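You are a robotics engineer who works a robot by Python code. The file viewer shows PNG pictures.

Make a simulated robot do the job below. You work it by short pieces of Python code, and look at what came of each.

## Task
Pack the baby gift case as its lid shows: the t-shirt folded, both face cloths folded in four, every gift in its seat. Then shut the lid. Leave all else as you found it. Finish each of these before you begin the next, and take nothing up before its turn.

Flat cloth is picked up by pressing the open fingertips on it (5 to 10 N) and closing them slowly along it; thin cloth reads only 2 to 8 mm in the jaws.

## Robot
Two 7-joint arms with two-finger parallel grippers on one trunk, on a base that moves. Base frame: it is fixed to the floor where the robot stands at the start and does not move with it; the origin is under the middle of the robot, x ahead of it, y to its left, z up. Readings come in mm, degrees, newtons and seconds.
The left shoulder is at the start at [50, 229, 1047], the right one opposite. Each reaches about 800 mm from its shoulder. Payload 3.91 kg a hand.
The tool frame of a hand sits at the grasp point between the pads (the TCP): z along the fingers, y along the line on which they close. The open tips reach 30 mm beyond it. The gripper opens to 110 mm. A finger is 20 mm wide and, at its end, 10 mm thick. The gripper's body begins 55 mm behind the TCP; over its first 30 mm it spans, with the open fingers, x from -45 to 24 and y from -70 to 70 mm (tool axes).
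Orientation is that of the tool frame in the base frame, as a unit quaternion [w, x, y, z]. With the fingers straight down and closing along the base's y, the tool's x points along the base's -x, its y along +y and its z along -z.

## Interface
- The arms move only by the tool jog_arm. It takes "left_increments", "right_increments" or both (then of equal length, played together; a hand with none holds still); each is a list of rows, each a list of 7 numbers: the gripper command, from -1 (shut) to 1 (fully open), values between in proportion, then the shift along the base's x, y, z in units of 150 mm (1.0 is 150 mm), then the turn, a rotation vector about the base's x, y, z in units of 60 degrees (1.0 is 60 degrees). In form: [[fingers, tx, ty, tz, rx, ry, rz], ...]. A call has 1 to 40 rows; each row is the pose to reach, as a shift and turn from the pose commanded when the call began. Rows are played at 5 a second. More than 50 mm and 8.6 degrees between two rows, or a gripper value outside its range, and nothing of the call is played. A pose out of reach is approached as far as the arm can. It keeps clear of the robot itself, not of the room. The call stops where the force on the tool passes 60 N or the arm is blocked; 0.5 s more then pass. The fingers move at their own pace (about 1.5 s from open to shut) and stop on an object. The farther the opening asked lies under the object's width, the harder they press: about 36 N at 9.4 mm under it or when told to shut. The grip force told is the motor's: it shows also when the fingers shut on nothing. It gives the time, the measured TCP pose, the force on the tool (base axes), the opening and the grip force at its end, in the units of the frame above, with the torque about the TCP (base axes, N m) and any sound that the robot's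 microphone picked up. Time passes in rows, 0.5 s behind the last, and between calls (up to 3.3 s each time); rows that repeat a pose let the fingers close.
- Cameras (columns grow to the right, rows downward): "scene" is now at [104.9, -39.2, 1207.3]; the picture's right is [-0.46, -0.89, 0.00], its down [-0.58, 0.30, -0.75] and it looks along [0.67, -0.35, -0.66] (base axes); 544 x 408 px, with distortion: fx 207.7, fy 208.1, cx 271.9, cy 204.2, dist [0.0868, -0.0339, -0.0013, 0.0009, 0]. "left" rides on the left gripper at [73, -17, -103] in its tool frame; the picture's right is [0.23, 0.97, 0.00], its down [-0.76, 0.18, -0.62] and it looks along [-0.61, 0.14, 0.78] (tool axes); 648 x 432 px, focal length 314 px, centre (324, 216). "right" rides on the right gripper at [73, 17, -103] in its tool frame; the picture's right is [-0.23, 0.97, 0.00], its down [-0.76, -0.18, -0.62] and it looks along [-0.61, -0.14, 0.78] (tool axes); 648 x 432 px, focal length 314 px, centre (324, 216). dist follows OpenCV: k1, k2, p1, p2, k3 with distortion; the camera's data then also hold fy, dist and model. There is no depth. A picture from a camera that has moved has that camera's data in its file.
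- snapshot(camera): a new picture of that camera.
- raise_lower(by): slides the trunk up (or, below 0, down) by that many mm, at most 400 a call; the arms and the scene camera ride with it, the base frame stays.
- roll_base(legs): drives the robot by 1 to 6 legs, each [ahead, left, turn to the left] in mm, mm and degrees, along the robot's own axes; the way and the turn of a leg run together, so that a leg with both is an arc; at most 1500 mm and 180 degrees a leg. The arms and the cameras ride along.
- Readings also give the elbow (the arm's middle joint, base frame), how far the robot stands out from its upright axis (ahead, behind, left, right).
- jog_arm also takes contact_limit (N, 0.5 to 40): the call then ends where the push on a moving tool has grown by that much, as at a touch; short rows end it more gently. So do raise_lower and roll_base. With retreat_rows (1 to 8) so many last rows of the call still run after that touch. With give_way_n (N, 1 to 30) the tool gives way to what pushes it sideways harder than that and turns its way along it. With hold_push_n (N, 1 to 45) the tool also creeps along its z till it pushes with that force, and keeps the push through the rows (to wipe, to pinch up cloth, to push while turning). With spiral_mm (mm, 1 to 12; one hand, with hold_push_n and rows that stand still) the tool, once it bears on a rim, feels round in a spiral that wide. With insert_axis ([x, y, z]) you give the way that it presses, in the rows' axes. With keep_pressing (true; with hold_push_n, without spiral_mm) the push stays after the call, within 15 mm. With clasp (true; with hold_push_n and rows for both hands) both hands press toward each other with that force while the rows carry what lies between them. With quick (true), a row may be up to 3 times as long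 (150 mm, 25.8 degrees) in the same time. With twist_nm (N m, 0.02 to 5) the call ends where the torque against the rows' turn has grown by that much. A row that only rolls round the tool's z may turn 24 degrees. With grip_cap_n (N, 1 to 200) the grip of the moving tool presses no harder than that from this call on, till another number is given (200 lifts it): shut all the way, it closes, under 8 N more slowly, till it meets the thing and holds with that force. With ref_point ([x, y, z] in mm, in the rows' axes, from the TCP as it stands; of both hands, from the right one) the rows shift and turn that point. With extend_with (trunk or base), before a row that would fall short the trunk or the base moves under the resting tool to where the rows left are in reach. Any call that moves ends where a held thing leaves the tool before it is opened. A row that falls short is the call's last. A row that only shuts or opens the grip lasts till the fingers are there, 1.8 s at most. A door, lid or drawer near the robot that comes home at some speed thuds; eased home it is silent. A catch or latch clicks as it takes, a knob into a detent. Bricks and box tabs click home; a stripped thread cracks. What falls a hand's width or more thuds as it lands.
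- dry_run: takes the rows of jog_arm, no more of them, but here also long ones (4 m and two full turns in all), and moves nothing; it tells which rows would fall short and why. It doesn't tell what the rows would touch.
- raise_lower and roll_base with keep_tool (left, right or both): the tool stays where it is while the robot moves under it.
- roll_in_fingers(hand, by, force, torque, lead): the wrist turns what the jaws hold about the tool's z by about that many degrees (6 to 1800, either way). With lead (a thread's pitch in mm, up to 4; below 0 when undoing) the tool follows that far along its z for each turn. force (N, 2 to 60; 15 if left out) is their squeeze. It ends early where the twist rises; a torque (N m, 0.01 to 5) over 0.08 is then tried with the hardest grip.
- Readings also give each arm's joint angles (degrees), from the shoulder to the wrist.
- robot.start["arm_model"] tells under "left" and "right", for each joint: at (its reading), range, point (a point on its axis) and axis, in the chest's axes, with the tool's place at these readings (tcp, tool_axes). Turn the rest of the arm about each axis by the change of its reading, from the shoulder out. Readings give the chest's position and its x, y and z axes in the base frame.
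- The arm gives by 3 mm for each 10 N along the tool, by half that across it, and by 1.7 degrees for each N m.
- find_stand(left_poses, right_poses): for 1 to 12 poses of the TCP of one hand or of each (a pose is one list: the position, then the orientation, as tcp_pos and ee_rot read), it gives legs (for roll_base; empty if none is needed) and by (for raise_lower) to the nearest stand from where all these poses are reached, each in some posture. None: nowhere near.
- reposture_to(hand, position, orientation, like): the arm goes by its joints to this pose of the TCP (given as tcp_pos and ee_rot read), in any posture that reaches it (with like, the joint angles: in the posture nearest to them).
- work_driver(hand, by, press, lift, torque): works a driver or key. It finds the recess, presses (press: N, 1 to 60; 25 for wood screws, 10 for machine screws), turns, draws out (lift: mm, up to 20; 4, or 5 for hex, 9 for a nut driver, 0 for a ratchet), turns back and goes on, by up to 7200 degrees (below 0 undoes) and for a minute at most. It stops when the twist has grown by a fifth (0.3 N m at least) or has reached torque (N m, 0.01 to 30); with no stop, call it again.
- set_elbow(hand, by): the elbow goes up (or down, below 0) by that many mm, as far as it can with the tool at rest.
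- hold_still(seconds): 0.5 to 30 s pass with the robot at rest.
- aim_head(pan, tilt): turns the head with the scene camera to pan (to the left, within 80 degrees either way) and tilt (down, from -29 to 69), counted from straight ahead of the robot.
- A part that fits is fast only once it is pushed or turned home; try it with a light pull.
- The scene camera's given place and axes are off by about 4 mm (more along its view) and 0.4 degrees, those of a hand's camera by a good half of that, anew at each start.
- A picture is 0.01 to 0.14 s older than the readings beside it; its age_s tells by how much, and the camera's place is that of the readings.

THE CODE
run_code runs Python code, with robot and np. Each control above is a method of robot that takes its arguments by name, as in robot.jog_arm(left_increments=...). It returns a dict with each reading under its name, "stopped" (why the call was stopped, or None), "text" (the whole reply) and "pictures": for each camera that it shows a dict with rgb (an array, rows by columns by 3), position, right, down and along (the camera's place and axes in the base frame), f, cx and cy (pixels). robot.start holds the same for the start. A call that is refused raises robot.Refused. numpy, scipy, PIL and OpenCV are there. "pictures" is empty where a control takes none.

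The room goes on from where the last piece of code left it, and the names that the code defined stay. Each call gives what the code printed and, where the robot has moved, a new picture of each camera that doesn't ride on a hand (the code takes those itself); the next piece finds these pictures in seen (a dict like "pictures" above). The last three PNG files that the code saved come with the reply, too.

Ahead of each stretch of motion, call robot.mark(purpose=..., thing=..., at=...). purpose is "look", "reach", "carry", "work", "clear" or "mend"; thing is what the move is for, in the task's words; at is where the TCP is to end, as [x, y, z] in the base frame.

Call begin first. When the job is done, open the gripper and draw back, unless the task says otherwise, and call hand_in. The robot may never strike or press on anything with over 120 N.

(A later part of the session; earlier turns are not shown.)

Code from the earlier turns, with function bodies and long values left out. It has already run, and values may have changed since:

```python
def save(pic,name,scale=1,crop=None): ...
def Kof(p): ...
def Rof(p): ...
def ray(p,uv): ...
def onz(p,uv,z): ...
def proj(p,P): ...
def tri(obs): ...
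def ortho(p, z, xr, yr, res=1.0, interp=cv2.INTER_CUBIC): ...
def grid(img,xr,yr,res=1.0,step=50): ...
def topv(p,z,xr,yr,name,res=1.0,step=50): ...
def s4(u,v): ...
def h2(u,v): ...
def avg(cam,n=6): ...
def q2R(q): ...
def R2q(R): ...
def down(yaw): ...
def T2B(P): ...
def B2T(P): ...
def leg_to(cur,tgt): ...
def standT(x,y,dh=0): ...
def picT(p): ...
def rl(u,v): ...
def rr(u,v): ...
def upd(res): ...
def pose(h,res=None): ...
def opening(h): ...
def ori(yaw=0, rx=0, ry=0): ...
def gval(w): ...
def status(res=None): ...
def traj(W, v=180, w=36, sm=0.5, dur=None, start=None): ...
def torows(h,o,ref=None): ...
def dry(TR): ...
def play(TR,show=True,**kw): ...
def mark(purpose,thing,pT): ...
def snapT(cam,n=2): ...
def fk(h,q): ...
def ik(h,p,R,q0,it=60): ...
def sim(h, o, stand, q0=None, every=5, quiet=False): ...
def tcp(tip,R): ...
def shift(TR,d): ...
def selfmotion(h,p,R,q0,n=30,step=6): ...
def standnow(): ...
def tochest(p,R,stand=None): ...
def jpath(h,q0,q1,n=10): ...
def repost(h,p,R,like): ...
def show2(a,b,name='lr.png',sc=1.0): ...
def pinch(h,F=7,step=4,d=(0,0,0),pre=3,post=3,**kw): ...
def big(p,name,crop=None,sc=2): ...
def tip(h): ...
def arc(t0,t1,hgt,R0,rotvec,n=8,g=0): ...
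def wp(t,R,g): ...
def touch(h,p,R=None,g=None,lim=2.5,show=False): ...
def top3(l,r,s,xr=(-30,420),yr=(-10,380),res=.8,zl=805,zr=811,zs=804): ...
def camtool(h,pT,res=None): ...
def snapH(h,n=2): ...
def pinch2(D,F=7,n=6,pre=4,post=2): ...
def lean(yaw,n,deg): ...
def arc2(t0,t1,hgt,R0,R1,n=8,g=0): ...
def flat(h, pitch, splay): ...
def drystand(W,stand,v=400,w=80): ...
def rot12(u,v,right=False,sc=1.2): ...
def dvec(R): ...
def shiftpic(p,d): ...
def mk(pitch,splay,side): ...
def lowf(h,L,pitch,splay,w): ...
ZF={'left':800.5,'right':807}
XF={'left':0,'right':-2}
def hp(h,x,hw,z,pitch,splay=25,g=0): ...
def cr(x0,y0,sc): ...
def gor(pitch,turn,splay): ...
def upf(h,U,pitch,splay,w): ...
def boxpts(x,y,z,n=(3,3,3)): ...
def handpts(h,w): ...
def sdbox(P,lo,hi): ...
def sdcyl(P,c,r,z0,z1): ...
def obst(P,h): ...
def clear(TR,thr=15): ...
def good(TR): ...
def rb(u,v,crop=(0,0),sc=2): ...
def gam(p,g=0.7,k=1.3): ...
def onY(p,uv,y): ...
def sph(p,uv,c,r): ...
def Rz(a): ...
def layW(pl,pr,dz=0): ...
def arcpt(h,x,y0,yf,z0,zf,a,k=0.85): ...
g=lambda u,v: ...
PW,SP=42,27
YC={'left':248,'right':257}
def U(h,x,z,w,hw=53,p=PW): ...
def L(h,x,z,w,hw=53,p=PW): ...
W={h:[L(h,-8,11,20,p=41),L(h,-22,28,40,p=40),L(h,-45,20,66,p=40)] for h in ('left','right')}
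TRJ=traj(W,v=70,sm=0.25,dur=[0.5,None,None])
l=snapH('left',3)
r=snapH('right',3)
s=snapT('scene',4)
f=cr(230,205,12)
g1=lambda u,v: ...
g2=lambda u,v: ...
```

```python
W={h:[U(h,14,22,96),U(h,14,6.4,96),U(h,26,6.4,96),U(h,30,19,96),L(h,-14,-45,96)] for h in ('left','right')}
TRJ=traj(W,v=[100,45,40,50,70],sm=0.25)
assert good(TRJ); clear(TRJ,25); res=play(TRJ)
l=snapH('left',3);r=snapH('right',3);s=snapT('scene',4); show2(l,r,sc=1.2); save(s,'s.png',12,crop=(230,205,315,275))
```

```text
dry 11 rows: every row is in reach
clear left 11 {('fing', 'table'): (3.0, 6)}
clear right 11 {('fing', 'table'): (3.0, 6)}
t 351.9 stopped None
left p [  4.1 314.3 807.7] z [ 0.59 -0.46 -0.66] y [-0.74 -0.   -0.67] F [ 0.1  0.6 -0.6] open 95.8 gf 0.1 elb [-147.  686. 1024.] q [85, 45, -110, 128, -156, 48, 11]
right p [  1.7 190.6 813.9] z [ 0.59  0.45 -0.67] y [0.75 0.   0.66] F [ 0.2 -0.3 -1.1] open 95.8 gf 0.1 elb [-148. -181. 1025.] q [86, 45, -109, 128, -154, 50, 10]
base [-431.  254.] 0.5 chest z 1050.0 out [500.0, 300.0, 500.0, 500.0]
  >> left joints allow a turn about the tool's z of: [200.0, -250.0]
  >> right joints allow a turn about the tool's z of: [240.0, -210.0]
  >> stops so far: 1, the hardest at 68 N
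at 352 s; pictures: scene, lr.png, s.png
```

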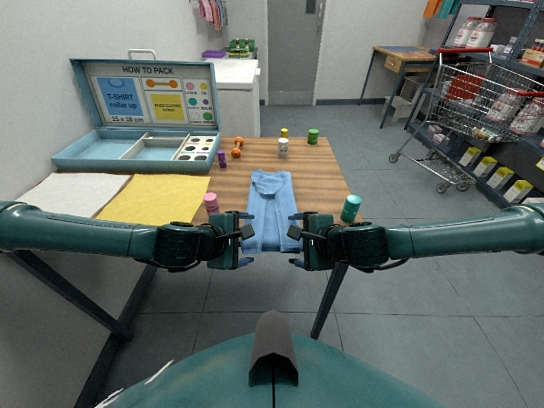

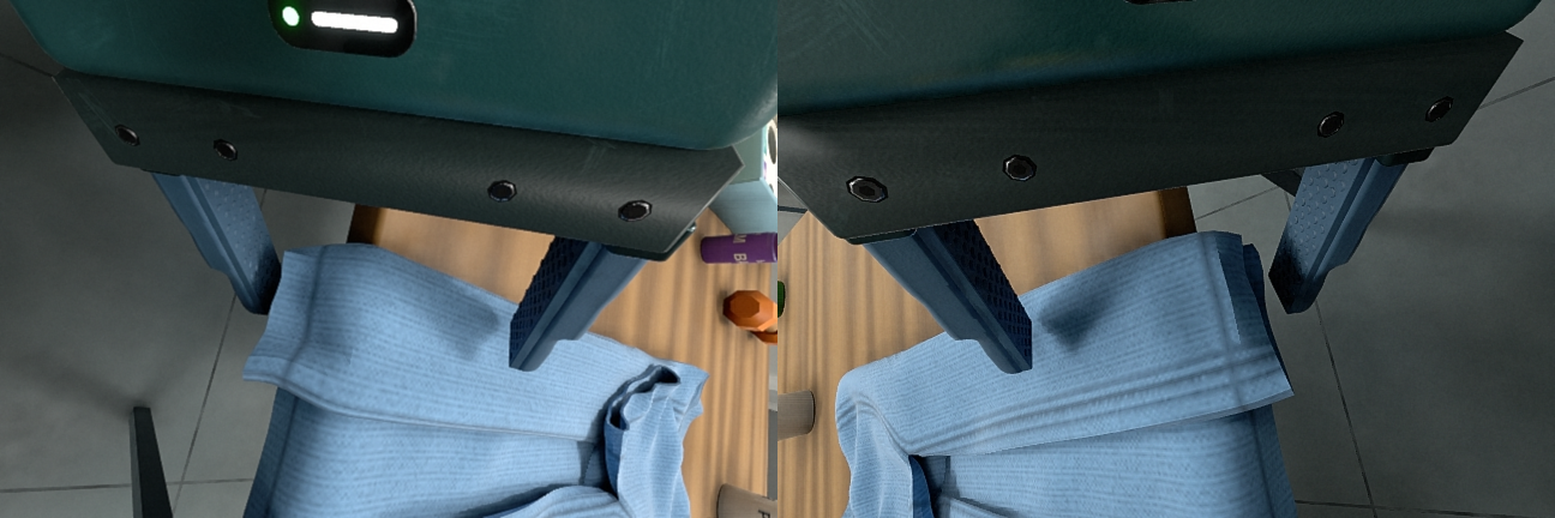

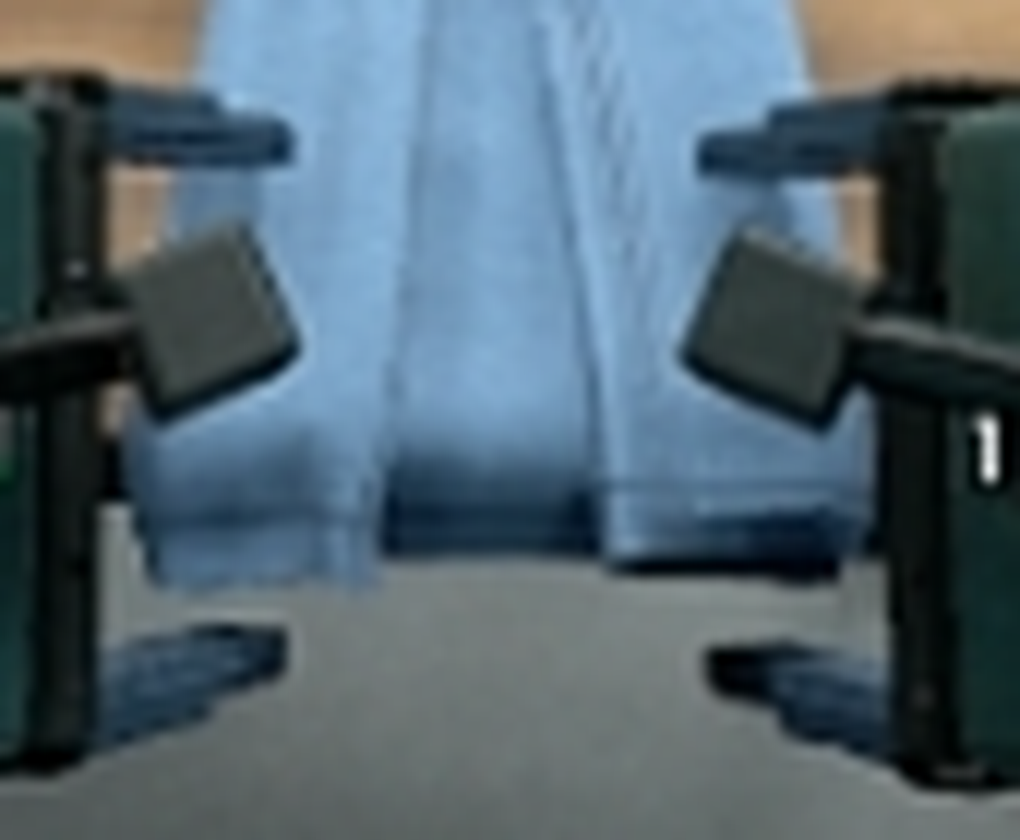

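```python
W={h:[U(h,48,6.3,96),U(h,48,6.3,96),U(h,60,6.3,96),U(h,60,6.3,96)] for h in ('left','right')}
TRJ=traj(W,v=[50,40,30,50],sm=0.15,dur=[None,0.4,None,0.2])
assert good(TRJ); clear(TRJ,25); res=play(TRJ)
l=snapH('left',3);r=snapH('right',3);s=snapT('scene',4); show2(l,r,sc=1.2); save(s,'s.png',12,crop=(230,205,315,275))
```

```text
dry 8 rows: every row is in reach
clear left 8 {('fing', 'table'): (2.9, 3), ('body', 'table'): (19.9, 8)}
clear right 8 {('fing', 'table'): (2.9, 3), ('body', 'table'): (19.9, 8)}
t 353.9 stopped None
left p [  6.3 314.7 794.8] z [ 0.6  -0.45 -0.66] y [-0.74 -0.   -0.67] F [-0.3  0.8  0.5] open 95.8 gf 0.2 elb [-146.  684. 1014.] q [83, 44, -110, 126, -159, 48, 11]
right p [  3.9 190.8 801.9] z [ 0.6   0.45 -0.66] y [0.74 0.   0.67] F [-0.5 -0.5  1.9] open 96.1 gf 0.4 elb [-149. -180. 1014.] q [83, 44, -109, 127, -158, 49, 10]
base [-431.  254.] 0.5 chest z 1050.0 out [500.0, 300.0, 500.0, 500.0]
  >> left joints allow a turn about the tool's z of: [200.0, -250.0]
  >> right joints allow a turn about the tool's z of: [250.0, -200.0]
  >> stops so far: 1, the hardest at 68 N
at 354 s; pictures: scene, lr.png, s.png
```

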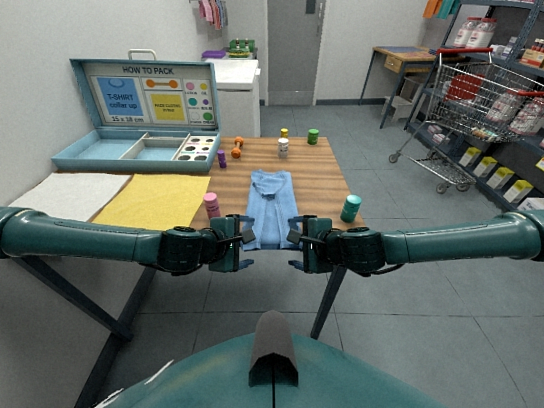

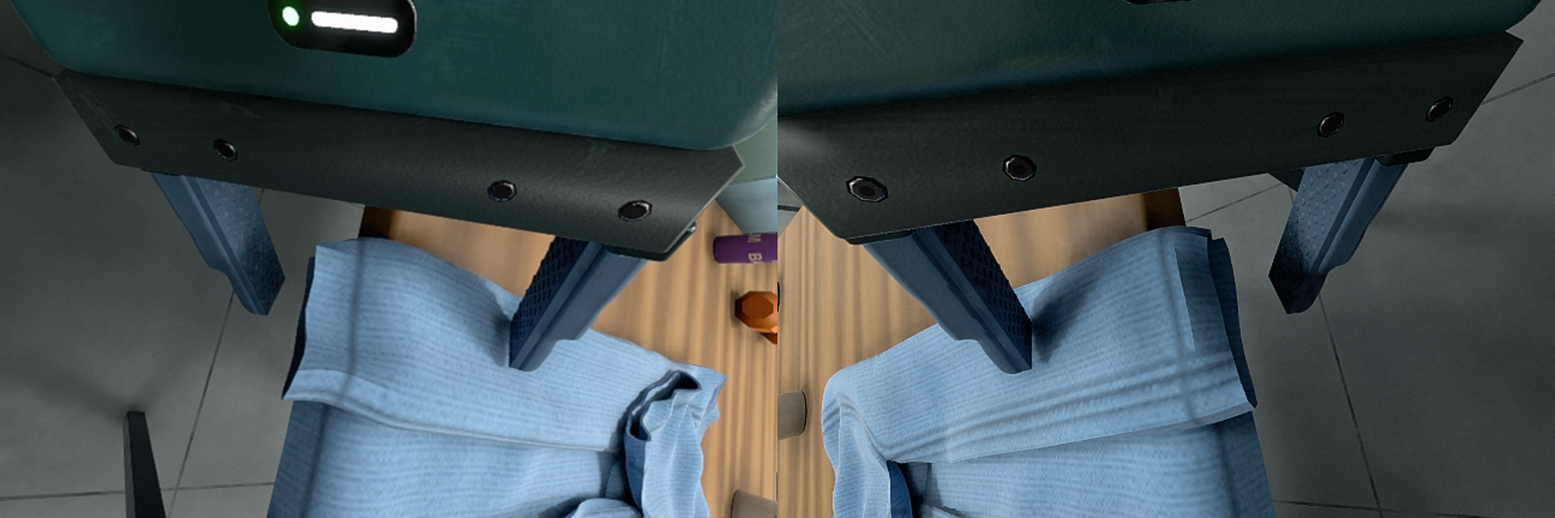

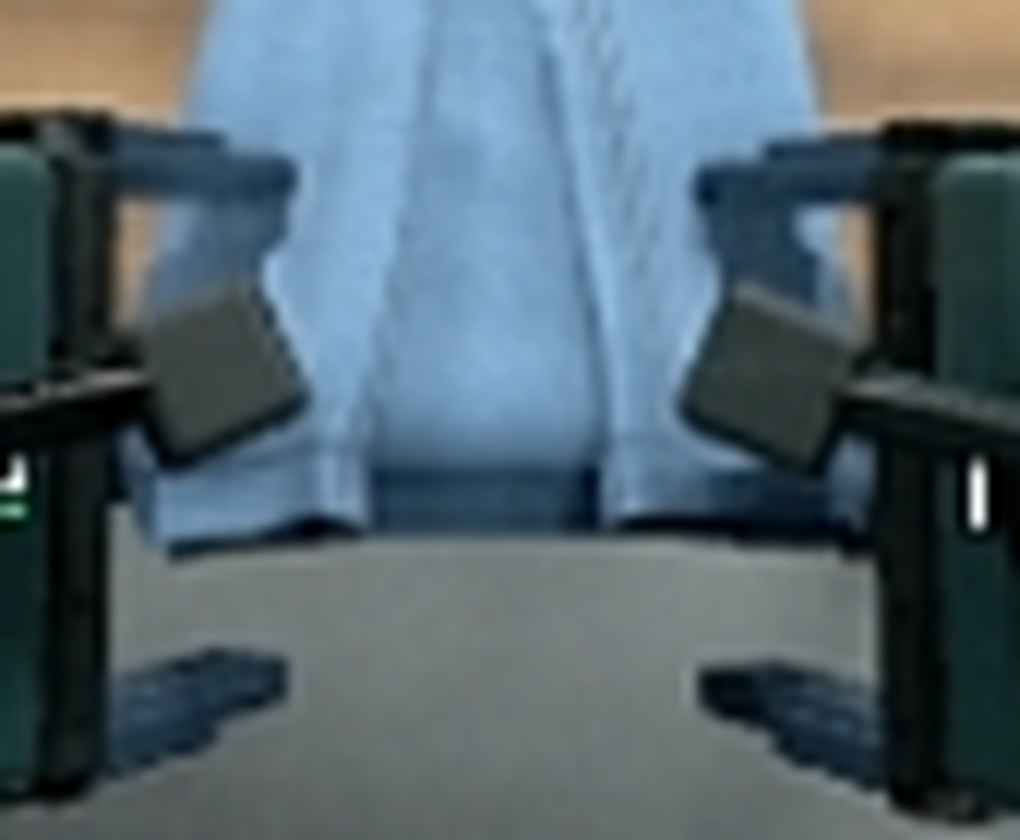

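```python
W={h:[L(h,-7,-42,96),L(h,-6,-20,90),L(h,-6,3,60)] for h in ('left','right')}
TRJ=traj(W,v=50,sm=0.2)
assert good(TRJ); clear(TRJ,25); mark('reach','t-shirt',W['left'][-1][0]); res=play(TRJ)
l=snapH('left',3);r=snapH('right',3);s=snapT('scene',4); show2(l,r,sc=1.2); save(s,'s.png',12,crop=(230,205,315,275))
```

```text
dry 7 rows: every row is in reach
clear left 7 {('fing', 'table'): (3.0, 7), ('body', 'table'): (21.0, 1)}
clear right 7 {('fing', 'table'): (3.0, 7), ('body', 'table'): (21.8, 1)}
t 355.8 stopped None
left p [ -1.5 314.7 842.7] z [ 0.6  -0.45 -0.67] y [-0.75  0.   -0.67] F [ 0.3  0.4 -0.7] open 59.8 gf 0.1 elb [-148.  688. 1048.] q [91, 46, -110, 131, -149, 51, 10]
right p [ -2.9 189.5 849.6] z [ 0.6   0.46 -0.66] y [ 0.74 -0.    0.67] F [ 0.4 -0.6 -1.2] open 60.5 gf 0.0 elb [-152. -187. 1047.] q [91, 46, -108, 132, -148, 51, 8]
base [-431.  254.] 0.5 chest z 1049.1 out [480.0, 300.0, 500.0, 510.0]
  >> left joints allow a turn about the tool's z of: [220.0, -240.0]
  >> right joints allow a turn about the tool's z of: [240.0, -220.0]
  >> stops so far: 1, the hardest at 68 N
at 356 s; pictures: scene, lr.png, s.png
```

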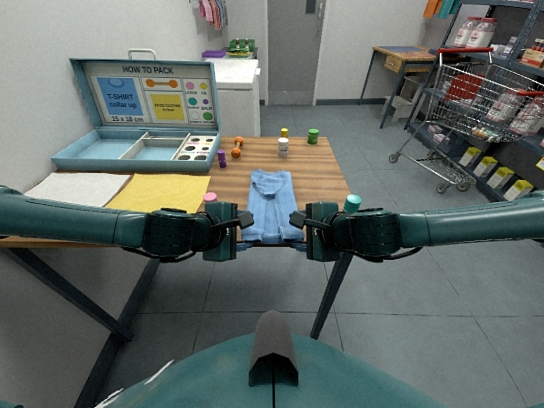

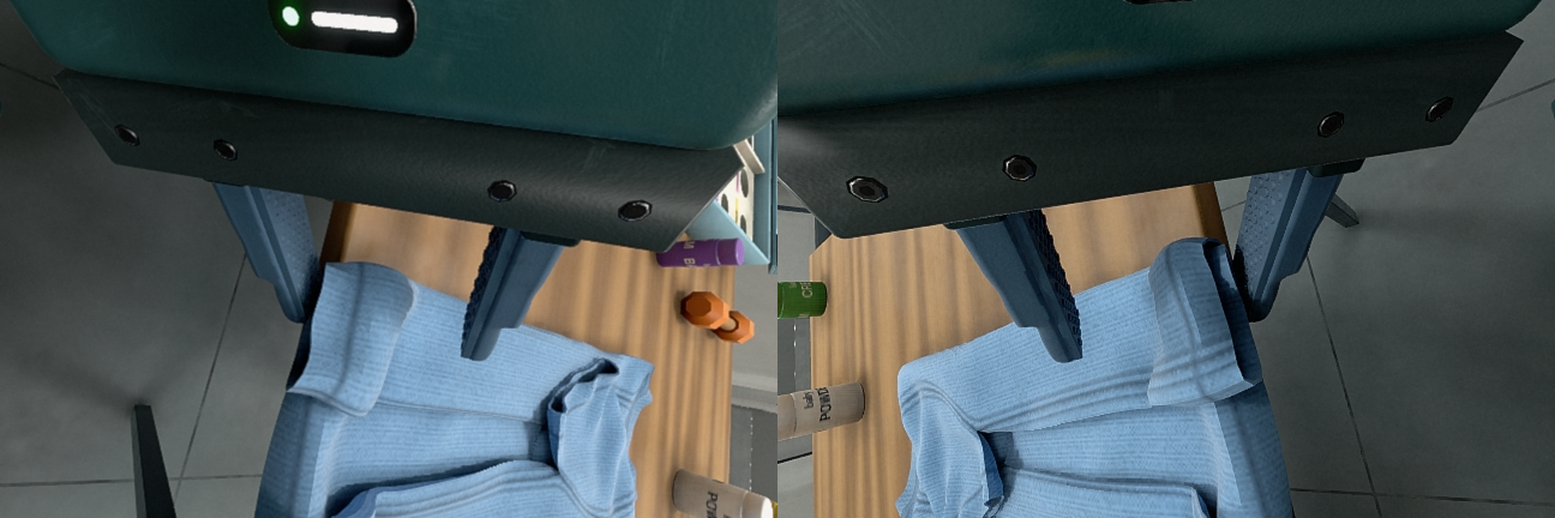

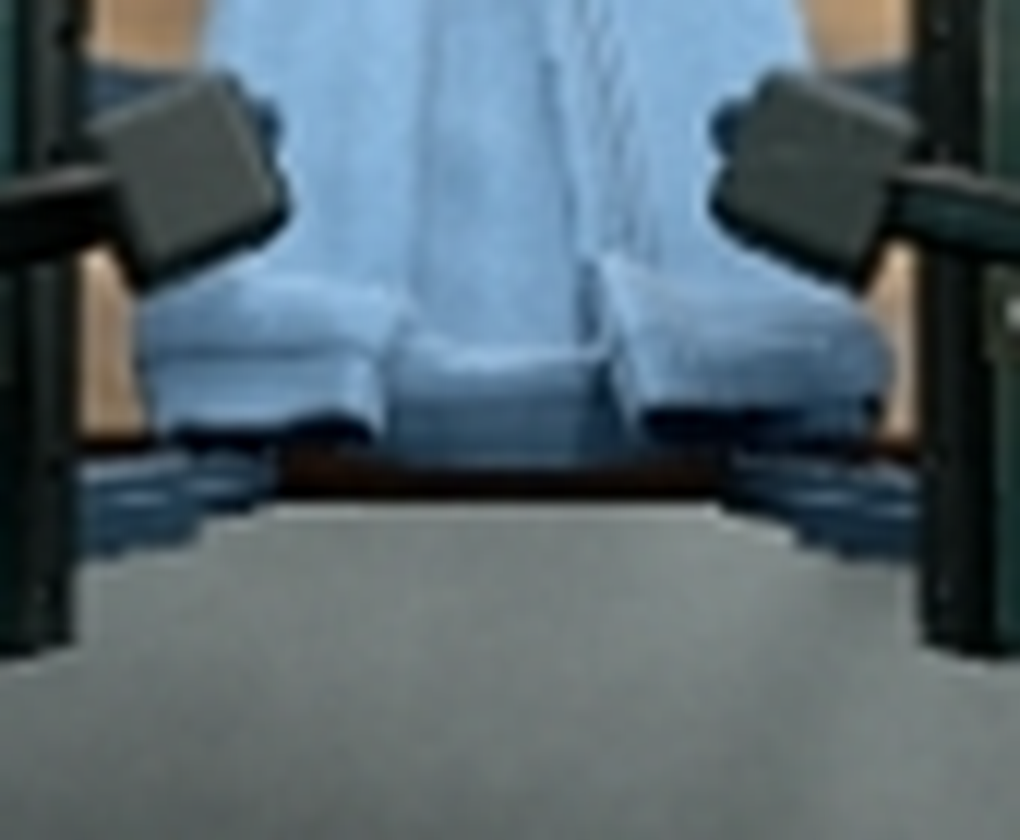

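```python
W={h:[L(h,-6,5,30),L(h,-8,9,0),L(h,-10,16,0)] for h in ('left','right')}
TRJ=traj(W,v=40,sm=0.15,dur=[0.6,0.7,0.6])
assert good(TRJ); clear(TRJ,25); mark('work','t-shirt',W['left'][-1][0]); res=play(TRJ)
l=snapH('left',3);r=snapH('right',3);s=snapT('scene',4); show2(l,r,sc=1.2); save(s,'s.png',12,crop=(230,205,315,275))
```

```text
dry 11 rows: every row is in reach
clear left 11 {('fing', 'table'): (3.0, 2)}
clear right 11 {('fing', 'table'): (2.4, 1)}
t 358.3 stopped None
left p [-27.6 314.8 836.7] z [ 0.6  -0.45 -0.67] y [-0.75  0.   -0.67] F [ 0.5  0.4 -0.8] open 6.2 gf 13.4 elb [-151.  692. 1037.] q [88, 46, -109, 136, -154, 55, 12]
right p [-30.1 190.3 842.4] z [ 0.59  0.45 -0.66] y [0.74 0.   0.67] F [ 0.4 -0.1 -1. ] open 4.7 gf 36.5 elb [-153. -189. 1035.] q [88, 46, -107, 136, -152, 56, 11]
base [-431.  254.] 0.5 chest z 1049.1 out [430.0, 300.0, 510.0, 510.0]
  >> left joints allow a turn about the tool's z of: [210.0, -240.0]
  >> right joints allow a turn about the tool's z of: [240.0, -210.0]
  >> stops so far: 1, the hardest at 68 N
at 358 s; pictures: scene, lr.png, s.png
```

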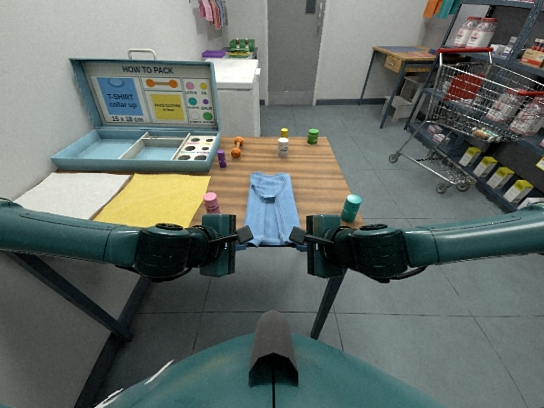

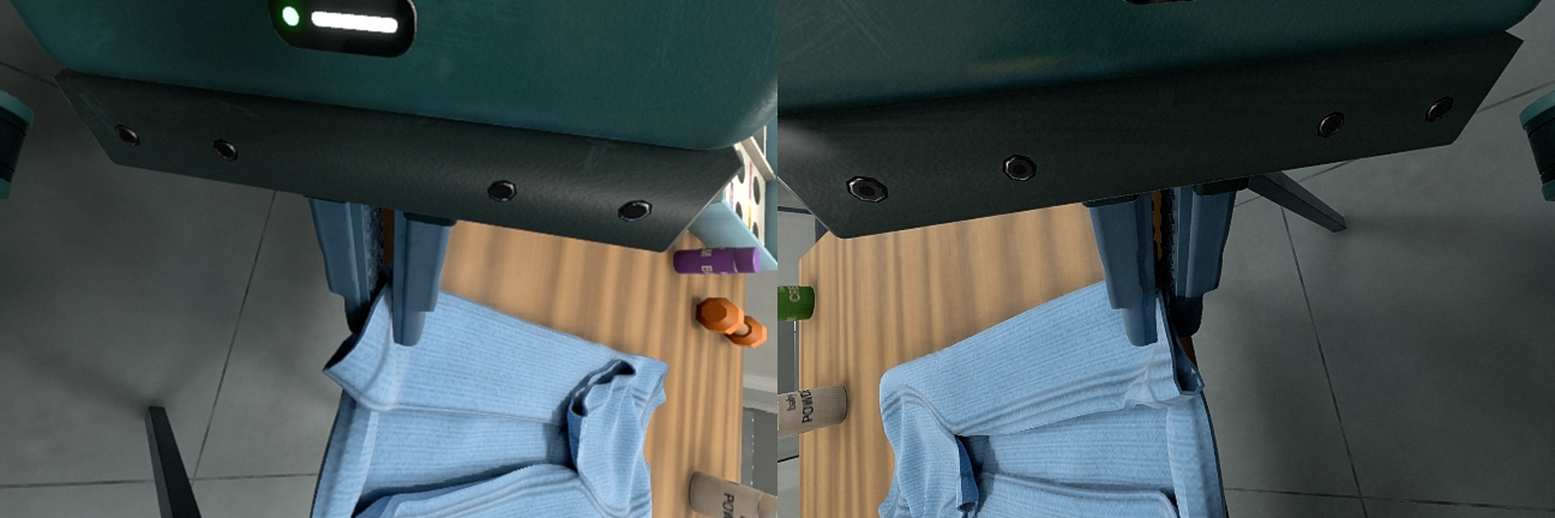

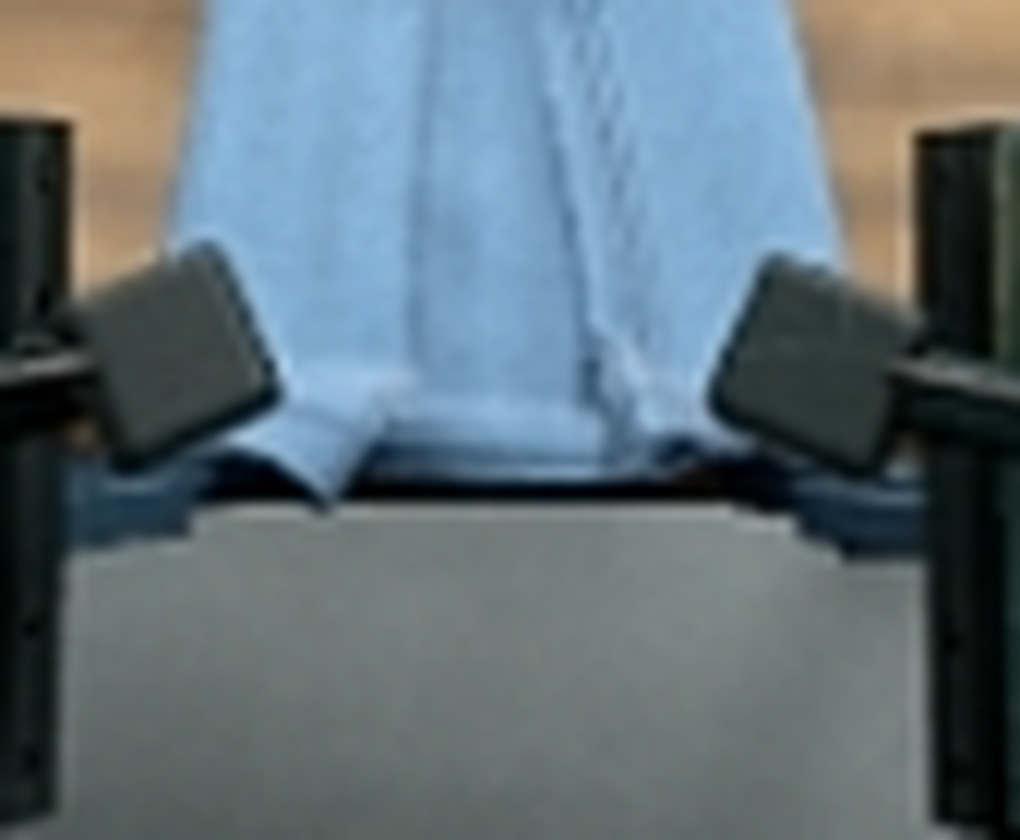

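```python
W={h:[hp(h,-12,53.5,45,40,26),hp(h,-14,54,105,34,25),hp(h,-16,54,166,28,25),hp(h,40,54,152,24,25)] for h in ('left','right')}
TRJ=traj(W,v=130,sm=0.4)
assert good(TRJ); clear(TRJ,25); mark('work','t-shirt',hp('left',170,54,25,10)[0]); res=play(TRJ)
l=snapH('left',2);r=snapH('right',2);s=snapT('scene',3); show2(l,r,sc=1.2); top3(l,r,s,xr=(-60,300),yr=(100,400),res=0.6,zl=806,zr=813,zs=808)
```

```text
dry 11 rows: every row is in reach
clear left 11 {('fing', 'table'): (15.9, 1)}
clear right 11 {('fing', 'table'): (15.7, 1)}
t 361.0 stopped None
left p [ 29.  314.9 977.2] z [ 0.37 -0.43 -0.82] y [-0.91 -0.   -0.41] F [ 0.1  0.4 -0.8] open 6.2 gf 12.8 elb [-153.  676. 1135.] q [111, 42, -99, 116, -88, 57, -19]
right p [ 26.8 191.4 983.3] z [ 0.37  0.42 -0.83] y [0.91 0.   0.41] F [ 0.1 -0.2 -0.6] open 4.7 gf 36.2 elb [-151. -169. 1132.] q [110, 42, -96, 116, -89, 60, -19]
base [-431.  254.] 0.5 chest z 1049.4 out [500.0, 300.0, 490.0, 480.0]
  >> left joints allow a turn about the tool's z of: [150.0, -190.0]
  >> right joints allow a turn about the tool's z of: [190.0, -150.0]
  >> stops so far: 1, the hardest at 68 N
at 361 s; pictures: scene, lr.png, top.png
```

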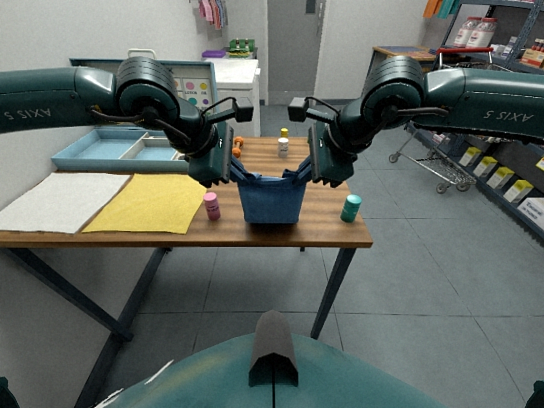

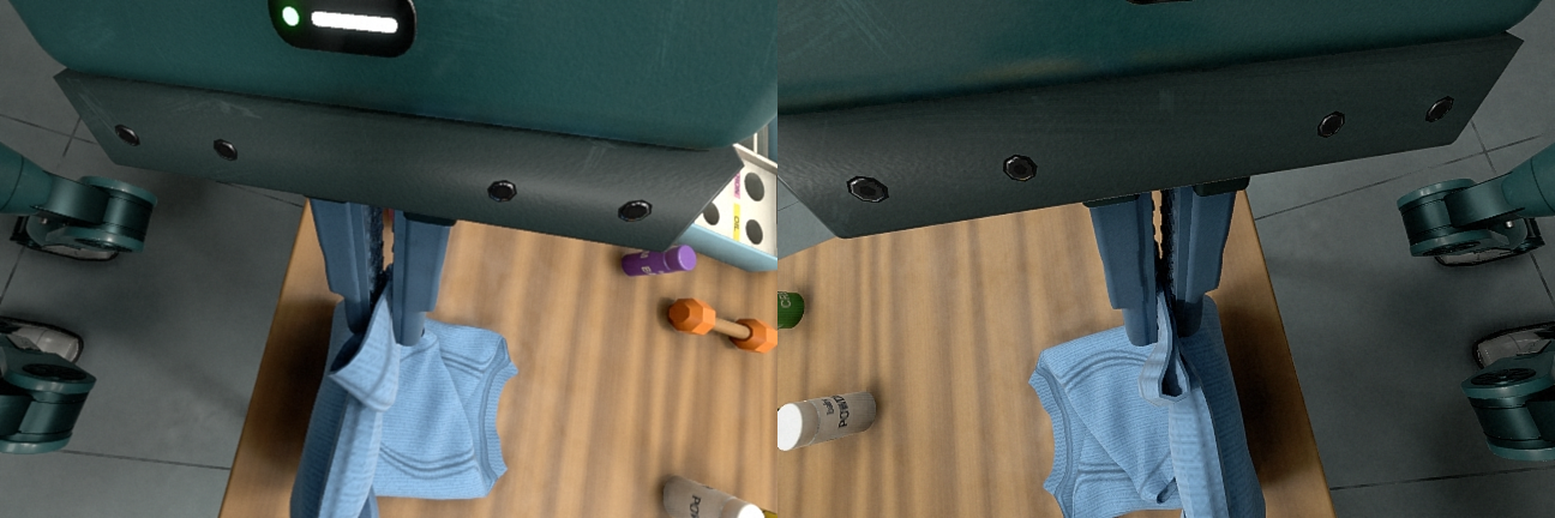

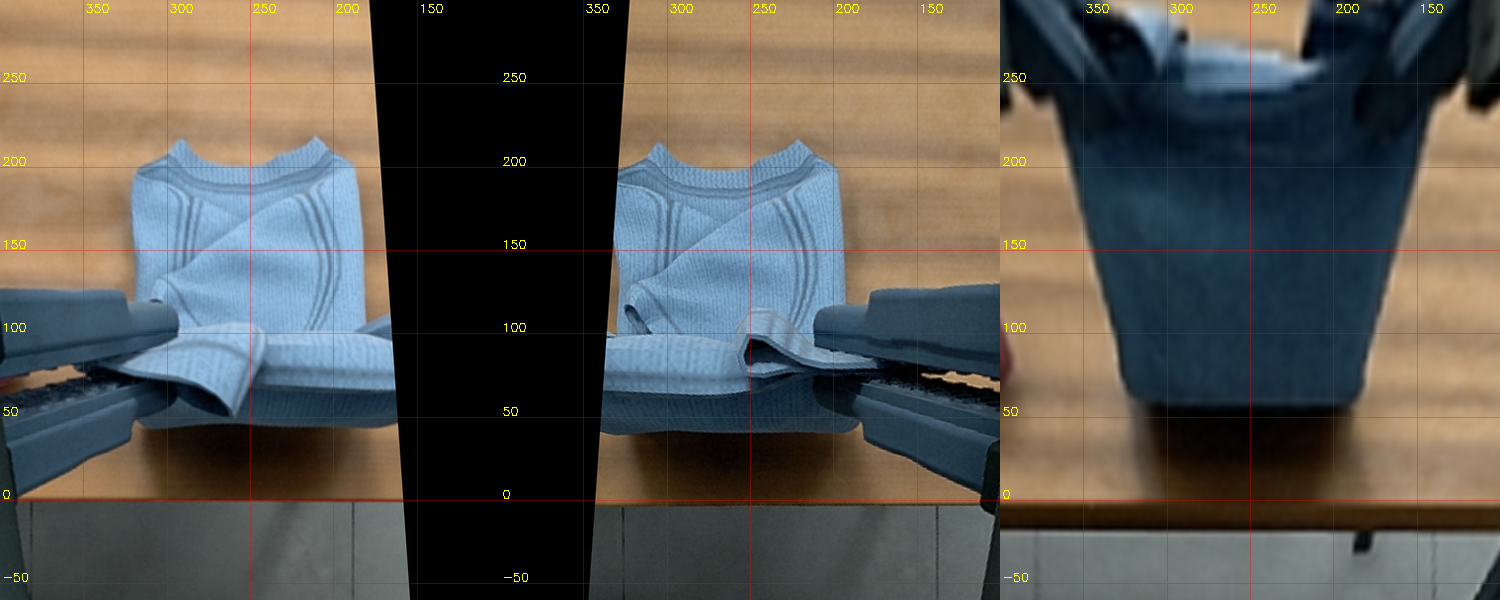

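```python
YC={'left':250,'right':260}
W={h:[hp(h,110,53.5,108,14,24),hp(h,158,53.5,58,5,23),hp(h,177,53.5,27,0,22)] for h in ('left','right')}
TRJ=traj(W,v=120,sm=0.35)
assert good(TRJ); clear(TRJ,25); res=play(TRJ)
l=snapH('left',2);r=snapH('right',2);s=snapT('scene',3); show2(l,r,sc=1.2); top3(l,r,s,xr=(-60,300),yr=(100,400),res=0.6,zl=810,zr=817,zs=812)
```

```text
dry 10 rows: every row is in reach
clear left 10 {('fing', 'table'): (23.3, 10)}
clear right 10 {('fing', 'table'): (23.3, 10)}
t 364.2 stopped None
left p [176.4 314.8 855.8] z [ 0.   -0.37 -0.93] y [-1. -0. -0.] F [-0.7 -0.6 -0.4] open 6.2 gf 12.5 elb [ -76.  548. 1053.] q [91, 16, -97, 53, -67, 73, -57]
right p [175.7 195.5 862.7] z [ 0.    0.37 -0.93] y [1. 0. 0.] F [-0.   0.3 -0.5] open 4.7 gf 36.0 elb [ -77.  -39. 1053.] q [91, 15, -95, 52, -69, 74, -56]
base [-431.  254.] 0.5 chest z 1049.3 out [660.0, 300.0, 360.0, 360.0]
  >> left joints allow a turn about the tool's z of: [110.0, -240.0]
  >> right joints allow a turn about the tool's z of: [240.0, -110.0]
  >> stops so far: 1, the hardest at 68 N
at 364 s; pictures: scene, lr.png, top.png
```

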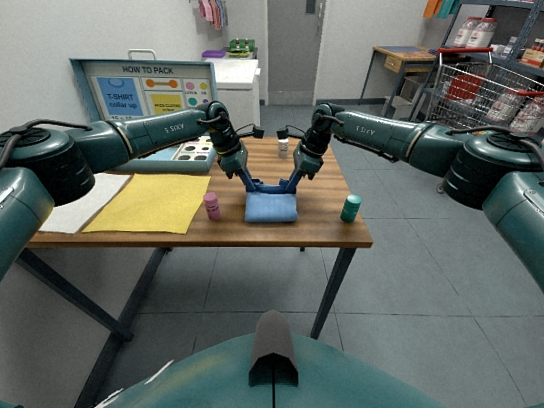

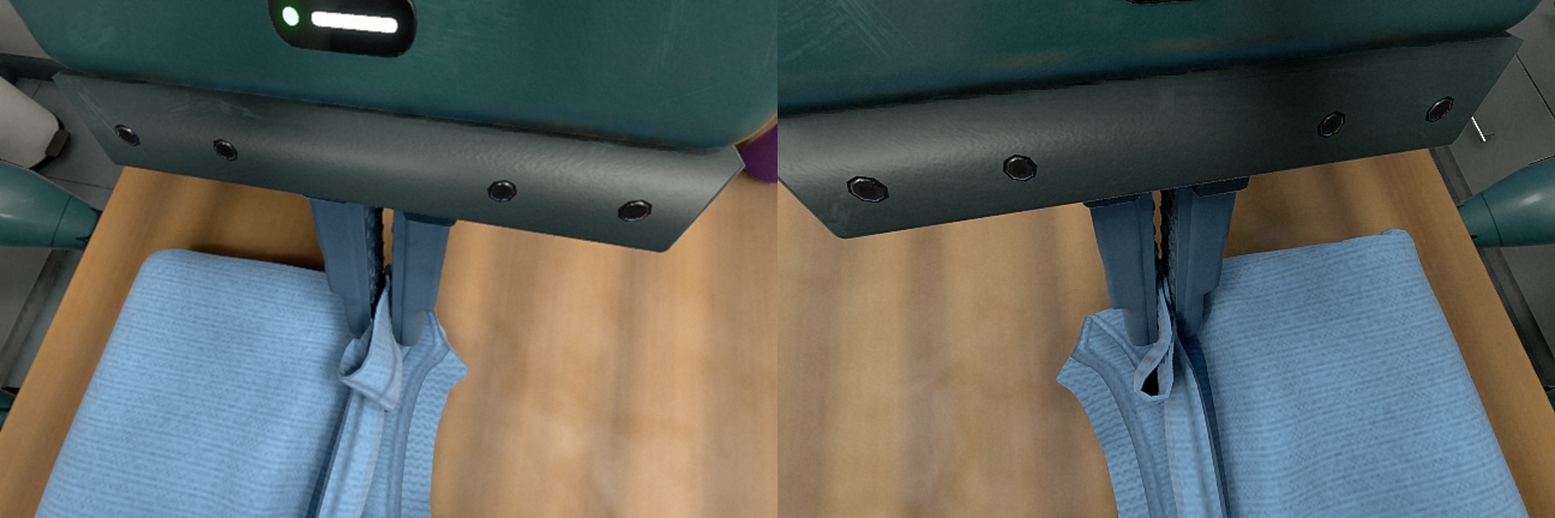

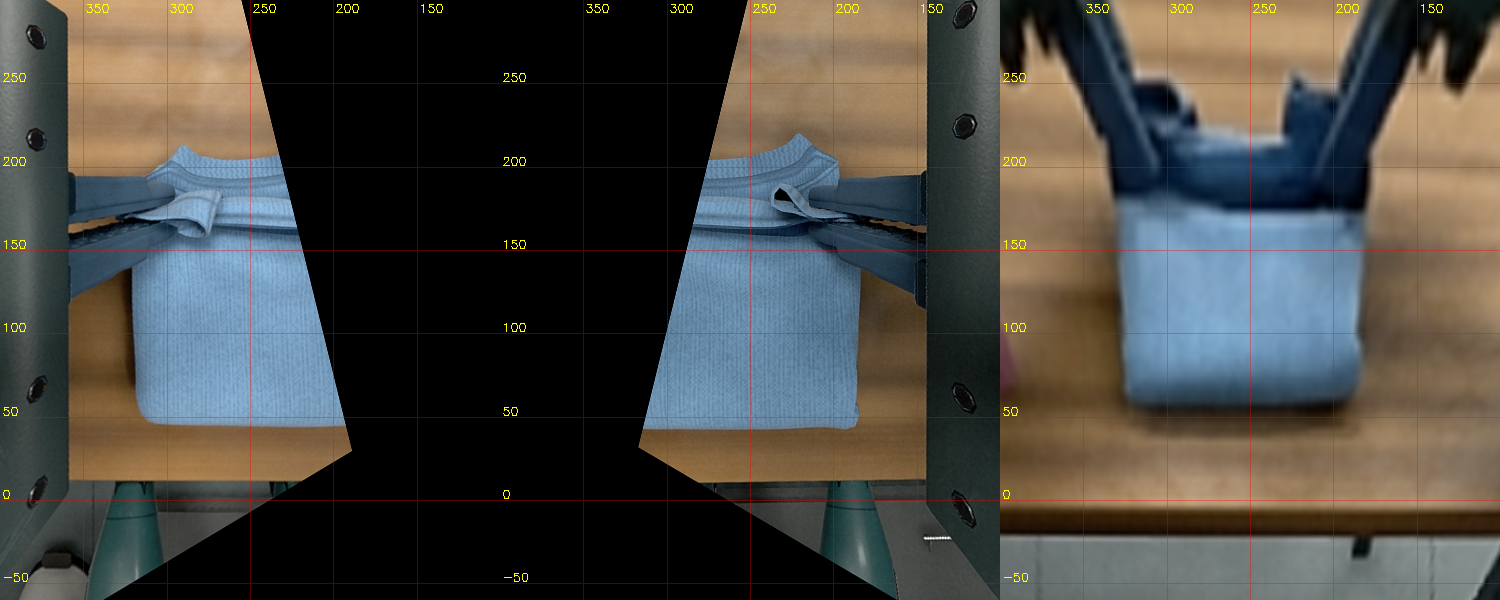

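```python
W={h:[hp(h,160,53.5,55,2,22),hp(h,142,53.5,55,2,22),hp(h,150,53.5,27,0,22)] for h in ('left','right')}
TRJ=traj(W,v=80,sm=0.3)
assert good(TRJ); res=play(TRJ)
l=snapH('left',2);r=snapH('right',2);s=snapT('scene',3); top3(l,r,s,xr=(-60,300),yr=(100,400),res=0.6,zl=816,zr=823,zs=812)
```

```text
dry 7 rows: every row is in reach
t 366.6 stopped None
left p [151.3 314.6 855.4] z [-0.   -0.38 -0.93] y [-1.  0.  0.] F [ 0.  -0.2 -0.1] open 6.2 gf 12.2 elb [ -83.  572. 1059.] q [93, 21, -99, 63, -67, 70, -52]
right p [147.8 194.7 861.6] z [ 0.01  0.38 -0.93] y [ 1. -0.  0.] F [0.1 0.  0.8] open 4.7 gf 35.8 elb [ -83.  -68. 1059.] q [92, 21, -97, 65, -68, 70, -50]
base [-431.  254.] 0.5 chest z 1048.3 out [640.0, 300.0, 390.0, 390.0]
  >> left joints allow a turn about the tool's z of: [120.0, -240.0]
  >> right joints allow a turn about the tool's z of: [240.0, -120.0]
  >> stops so far: 1, the hardest at 68 N
at 367 s; pictures: scene, top.png
```

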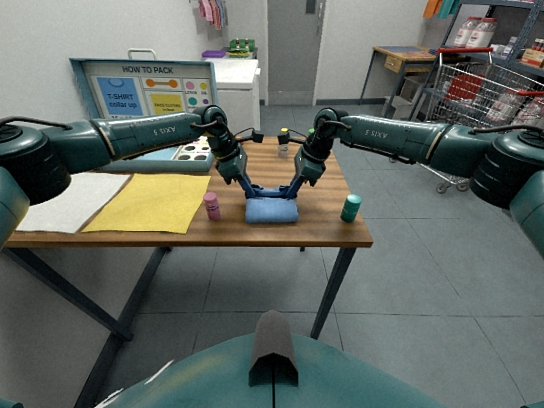

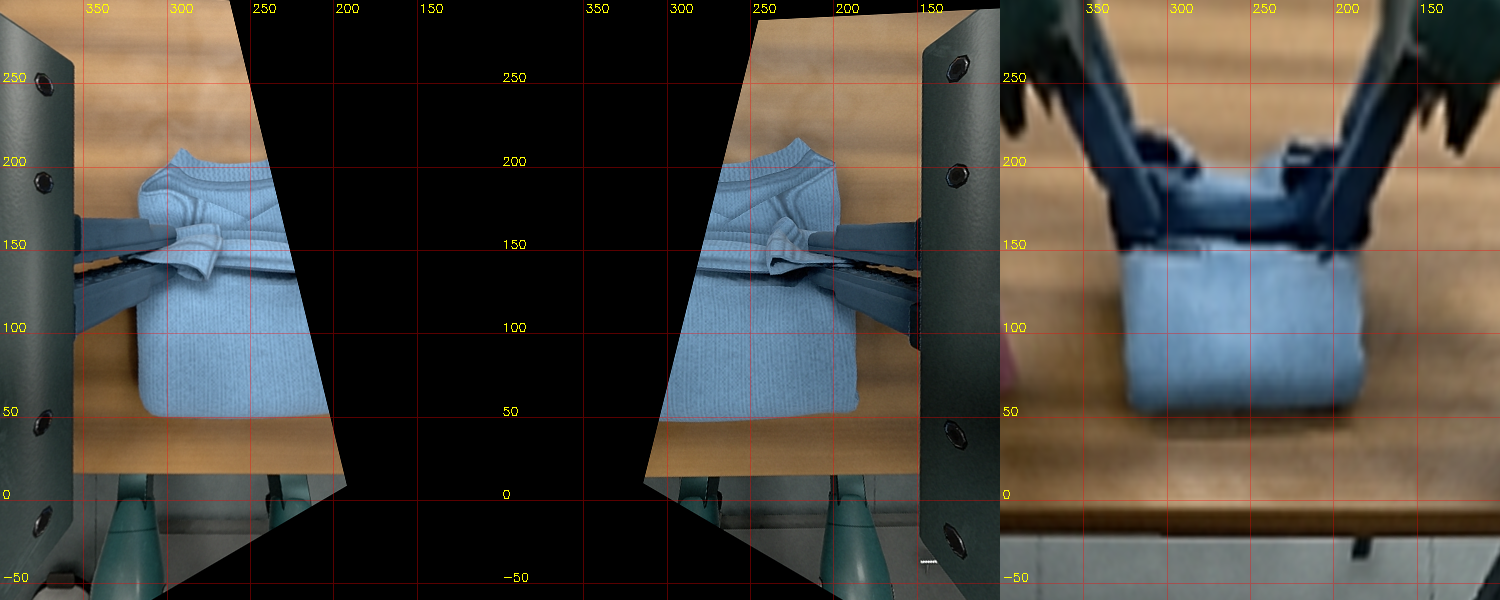

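```python
W={h:[hp(h,160,53.5,28,-2,22,22),hp(h,186,55,28,-4,22,22),hp(h,190,62,70,0,24,26)] for h in ('left','right')}
W['left']+= [upf('left',[110,300,900],30,22,90)]
W['right']+=[wp([110,140,965],flat('right',20,25),30)]
TRJ=traj(W,v=[40,50,100,150],dur=[0.55,None,None,None],sm=0.25)
assert good(TRJ); clear(TRJ,25); mark('clear','t-shirt',W['left'][-1][0]); res=play(TRJ)
l=snapH('left',2);r=snapH('right',2);s=snapT('scene',3); show2(l,r,sc=1.2); top3(l,r,s,xr=(-60,300),yr=(100,400),res=0.6,zl=816,zr=823,zs=812)
```

```text
dry 14 rows: every row is in reach
clear left 14 {('fing', 'table'): (23.1, 5), ('body', 'pink'): (21.7, 1)}
clear right 14 {('fing', 'table'): (23.1, 1)}
t 370.5 stopped None
left p [ 56.6 311.3 902. ] z [ 0.46 -0.38 -0.8 ] y [-0.87 -0.   -0.5 ] F [ 0.5  0.5 -0.7] open 89.6 gf 0.1 elb [-133.  660. 1113.] q [106, 39, -108, 115, -108, 50, -10]
right p [100.9 127.1 990.2] z [ 0.31  0.42 -0.85] y [ 0.94 -0.    0.34] F [ 0.3 -0.7 -0.7] open 29.4 gf 0.0 elb [-153. -178. 1113.] q [106, 44, -93, 97, -77, 65, -41]
base [-431.  254.] 0.5 chest z 1049.2 out [570.0, 300.0, 480.0, 490.0]
  >> left joints allow a turn about the tool's z of: [180.0, -190.0]
  >> right joints allow a turn about the tool's z of: [240.0, -130.0]
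  >> stops so far: 1, the hardest at 68 N
at 370 s; pictures: scene, lr.png, top.png
```

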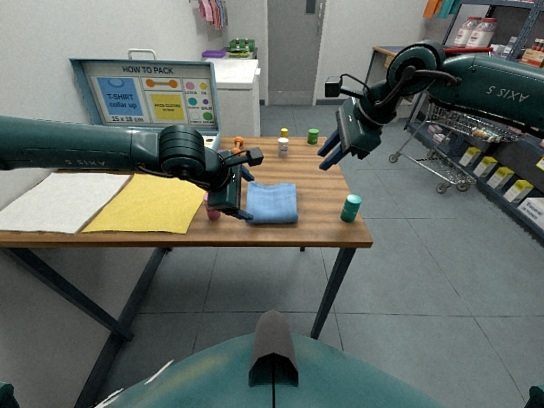

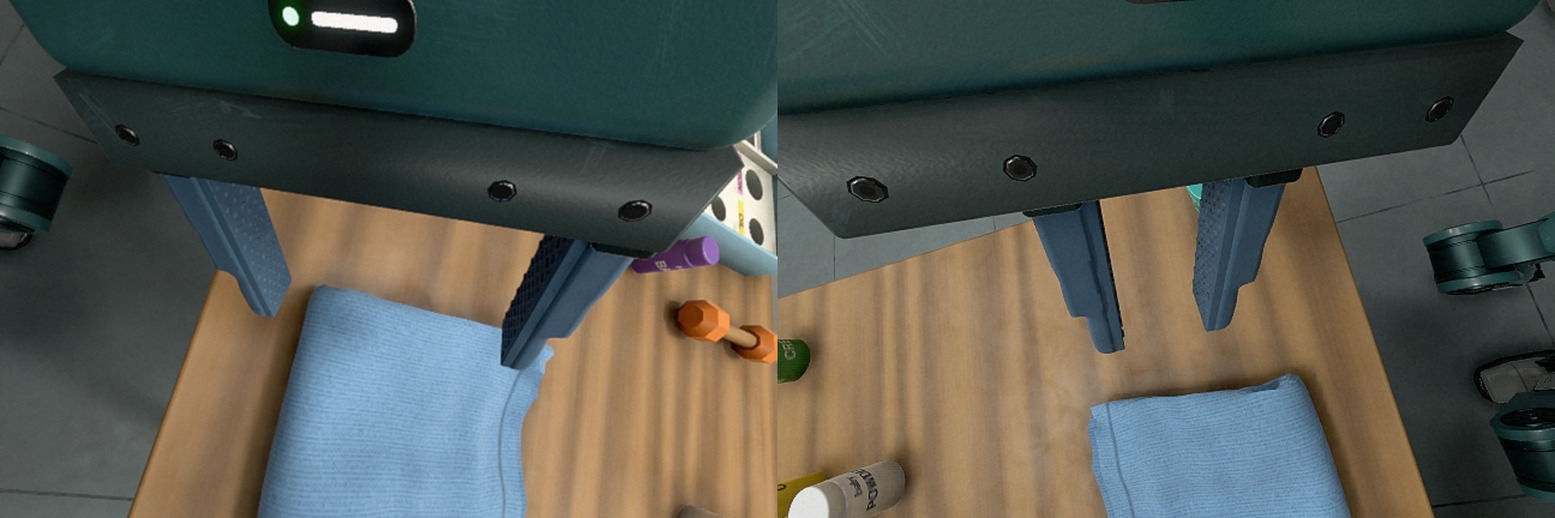

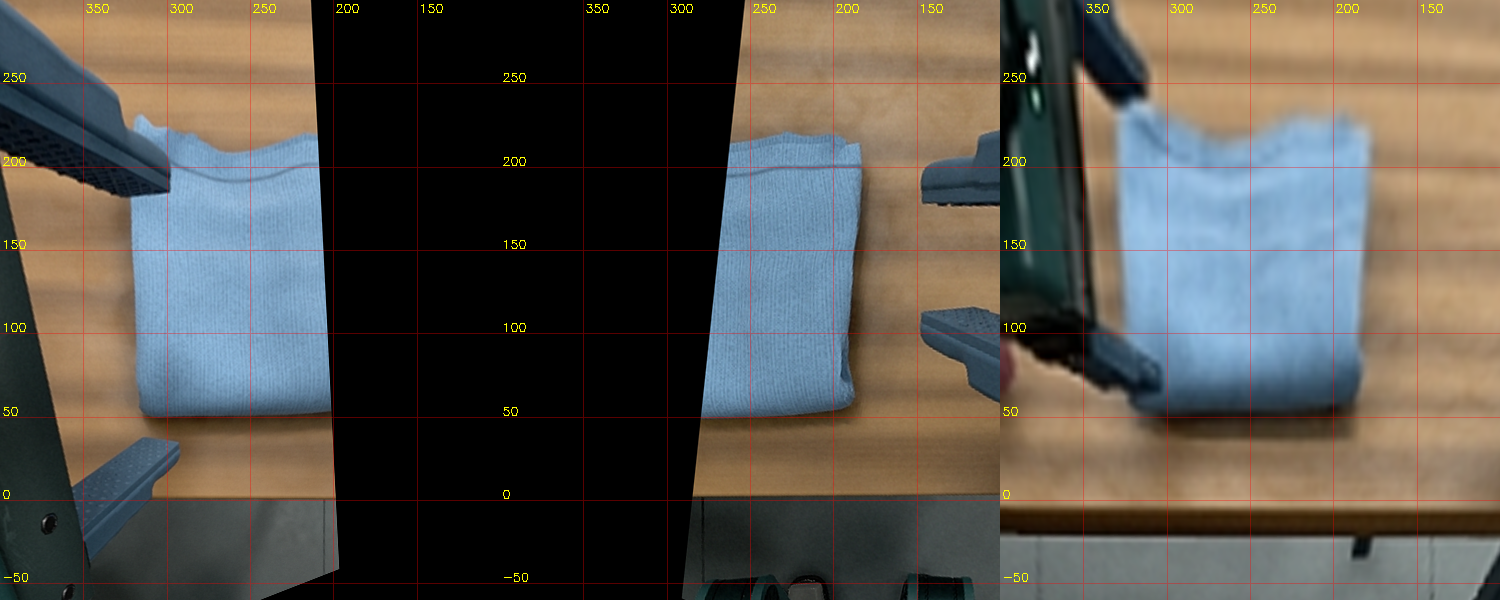

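```python
def UL(x,z,w,p,y=243,sp=20): return upf('left',[x,y,800.5+z],p,sp,w)
W={'left':[UL(103,62,110,14,y=262),UL(99,38,110,10)]}
TRJ=traj(W,v=120,sm=0.3)
assert good(TRJ); clear(TRJ,25); mark('reach','t-shirt',UL(84,9,110,10)[0]); res=play(TRJ,show=False)
TRJ=traj({'left':[UL(86,17,110,10),UL(83,5,110,10)]},v=25,sm=0.1); clear(TRJ,25)
res=play(TRJ,contact_limit=3)
print(pose('left')[0]+pose('left')[1].apply([0,-55,30]))
l=snapH('left',2);r=snapH('right',2);s=snapT('scene',3); show2(l,r,sc=1.2); top3(l,r,s,xr=(-60,300),yr=(100,400),res=0.6,zl=812,zr=819,zs=812)
```

```text
dry 5 rows: every row is in reach
clear left 5 {('fing', 'table'): (17.8, 5)}
clear left 8 {('fing', 'table'): (1.6, 8)}
t 374.1 stopped stopped in row 8 (left hand): the force on the tool changed by as much as was asked; the commanded pose now lies on the row's line, as far along as the tool got
left p [ 25.3 253.5 828.5] z [ 0.17 -0.34 -0.92] y [-0.98 -0.   -0.18] F [0.3 0.5 1.3] open 110.0 gf 0.1 elb [ -93.  596. 1085.] q [98, 25, -108, 104, -92, 52, -12]
right p [101.  127.3 990. ] z [ 0.31  0.42 -0.85] y [ 0.94 -0.    0.34] F [ 0.3 -0.4 -0.8] open 29.4 gf 0.0 elb [-152. -178. 1113.] q [106, 44, -93, 96, -77, 66, -42]
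base [-431.  254.] 0.5 chest z 1048.4 out [570.0, 300.0, 410.0, 490.0]
  >> left joints allow a turn about the tool's z of: [160.0, -180.0]
  >> stops so far: 1, the hardest at 68 N
  >> stopped in row 8 (left hand): the force on the tool changed by as much as was asked; the commanded pose now lies on the row's line, as far along as the tool got
[ 84.5350509  243.13483499 810.91572983]
at 374 s; pictures: scene, lr.png, top.png
```

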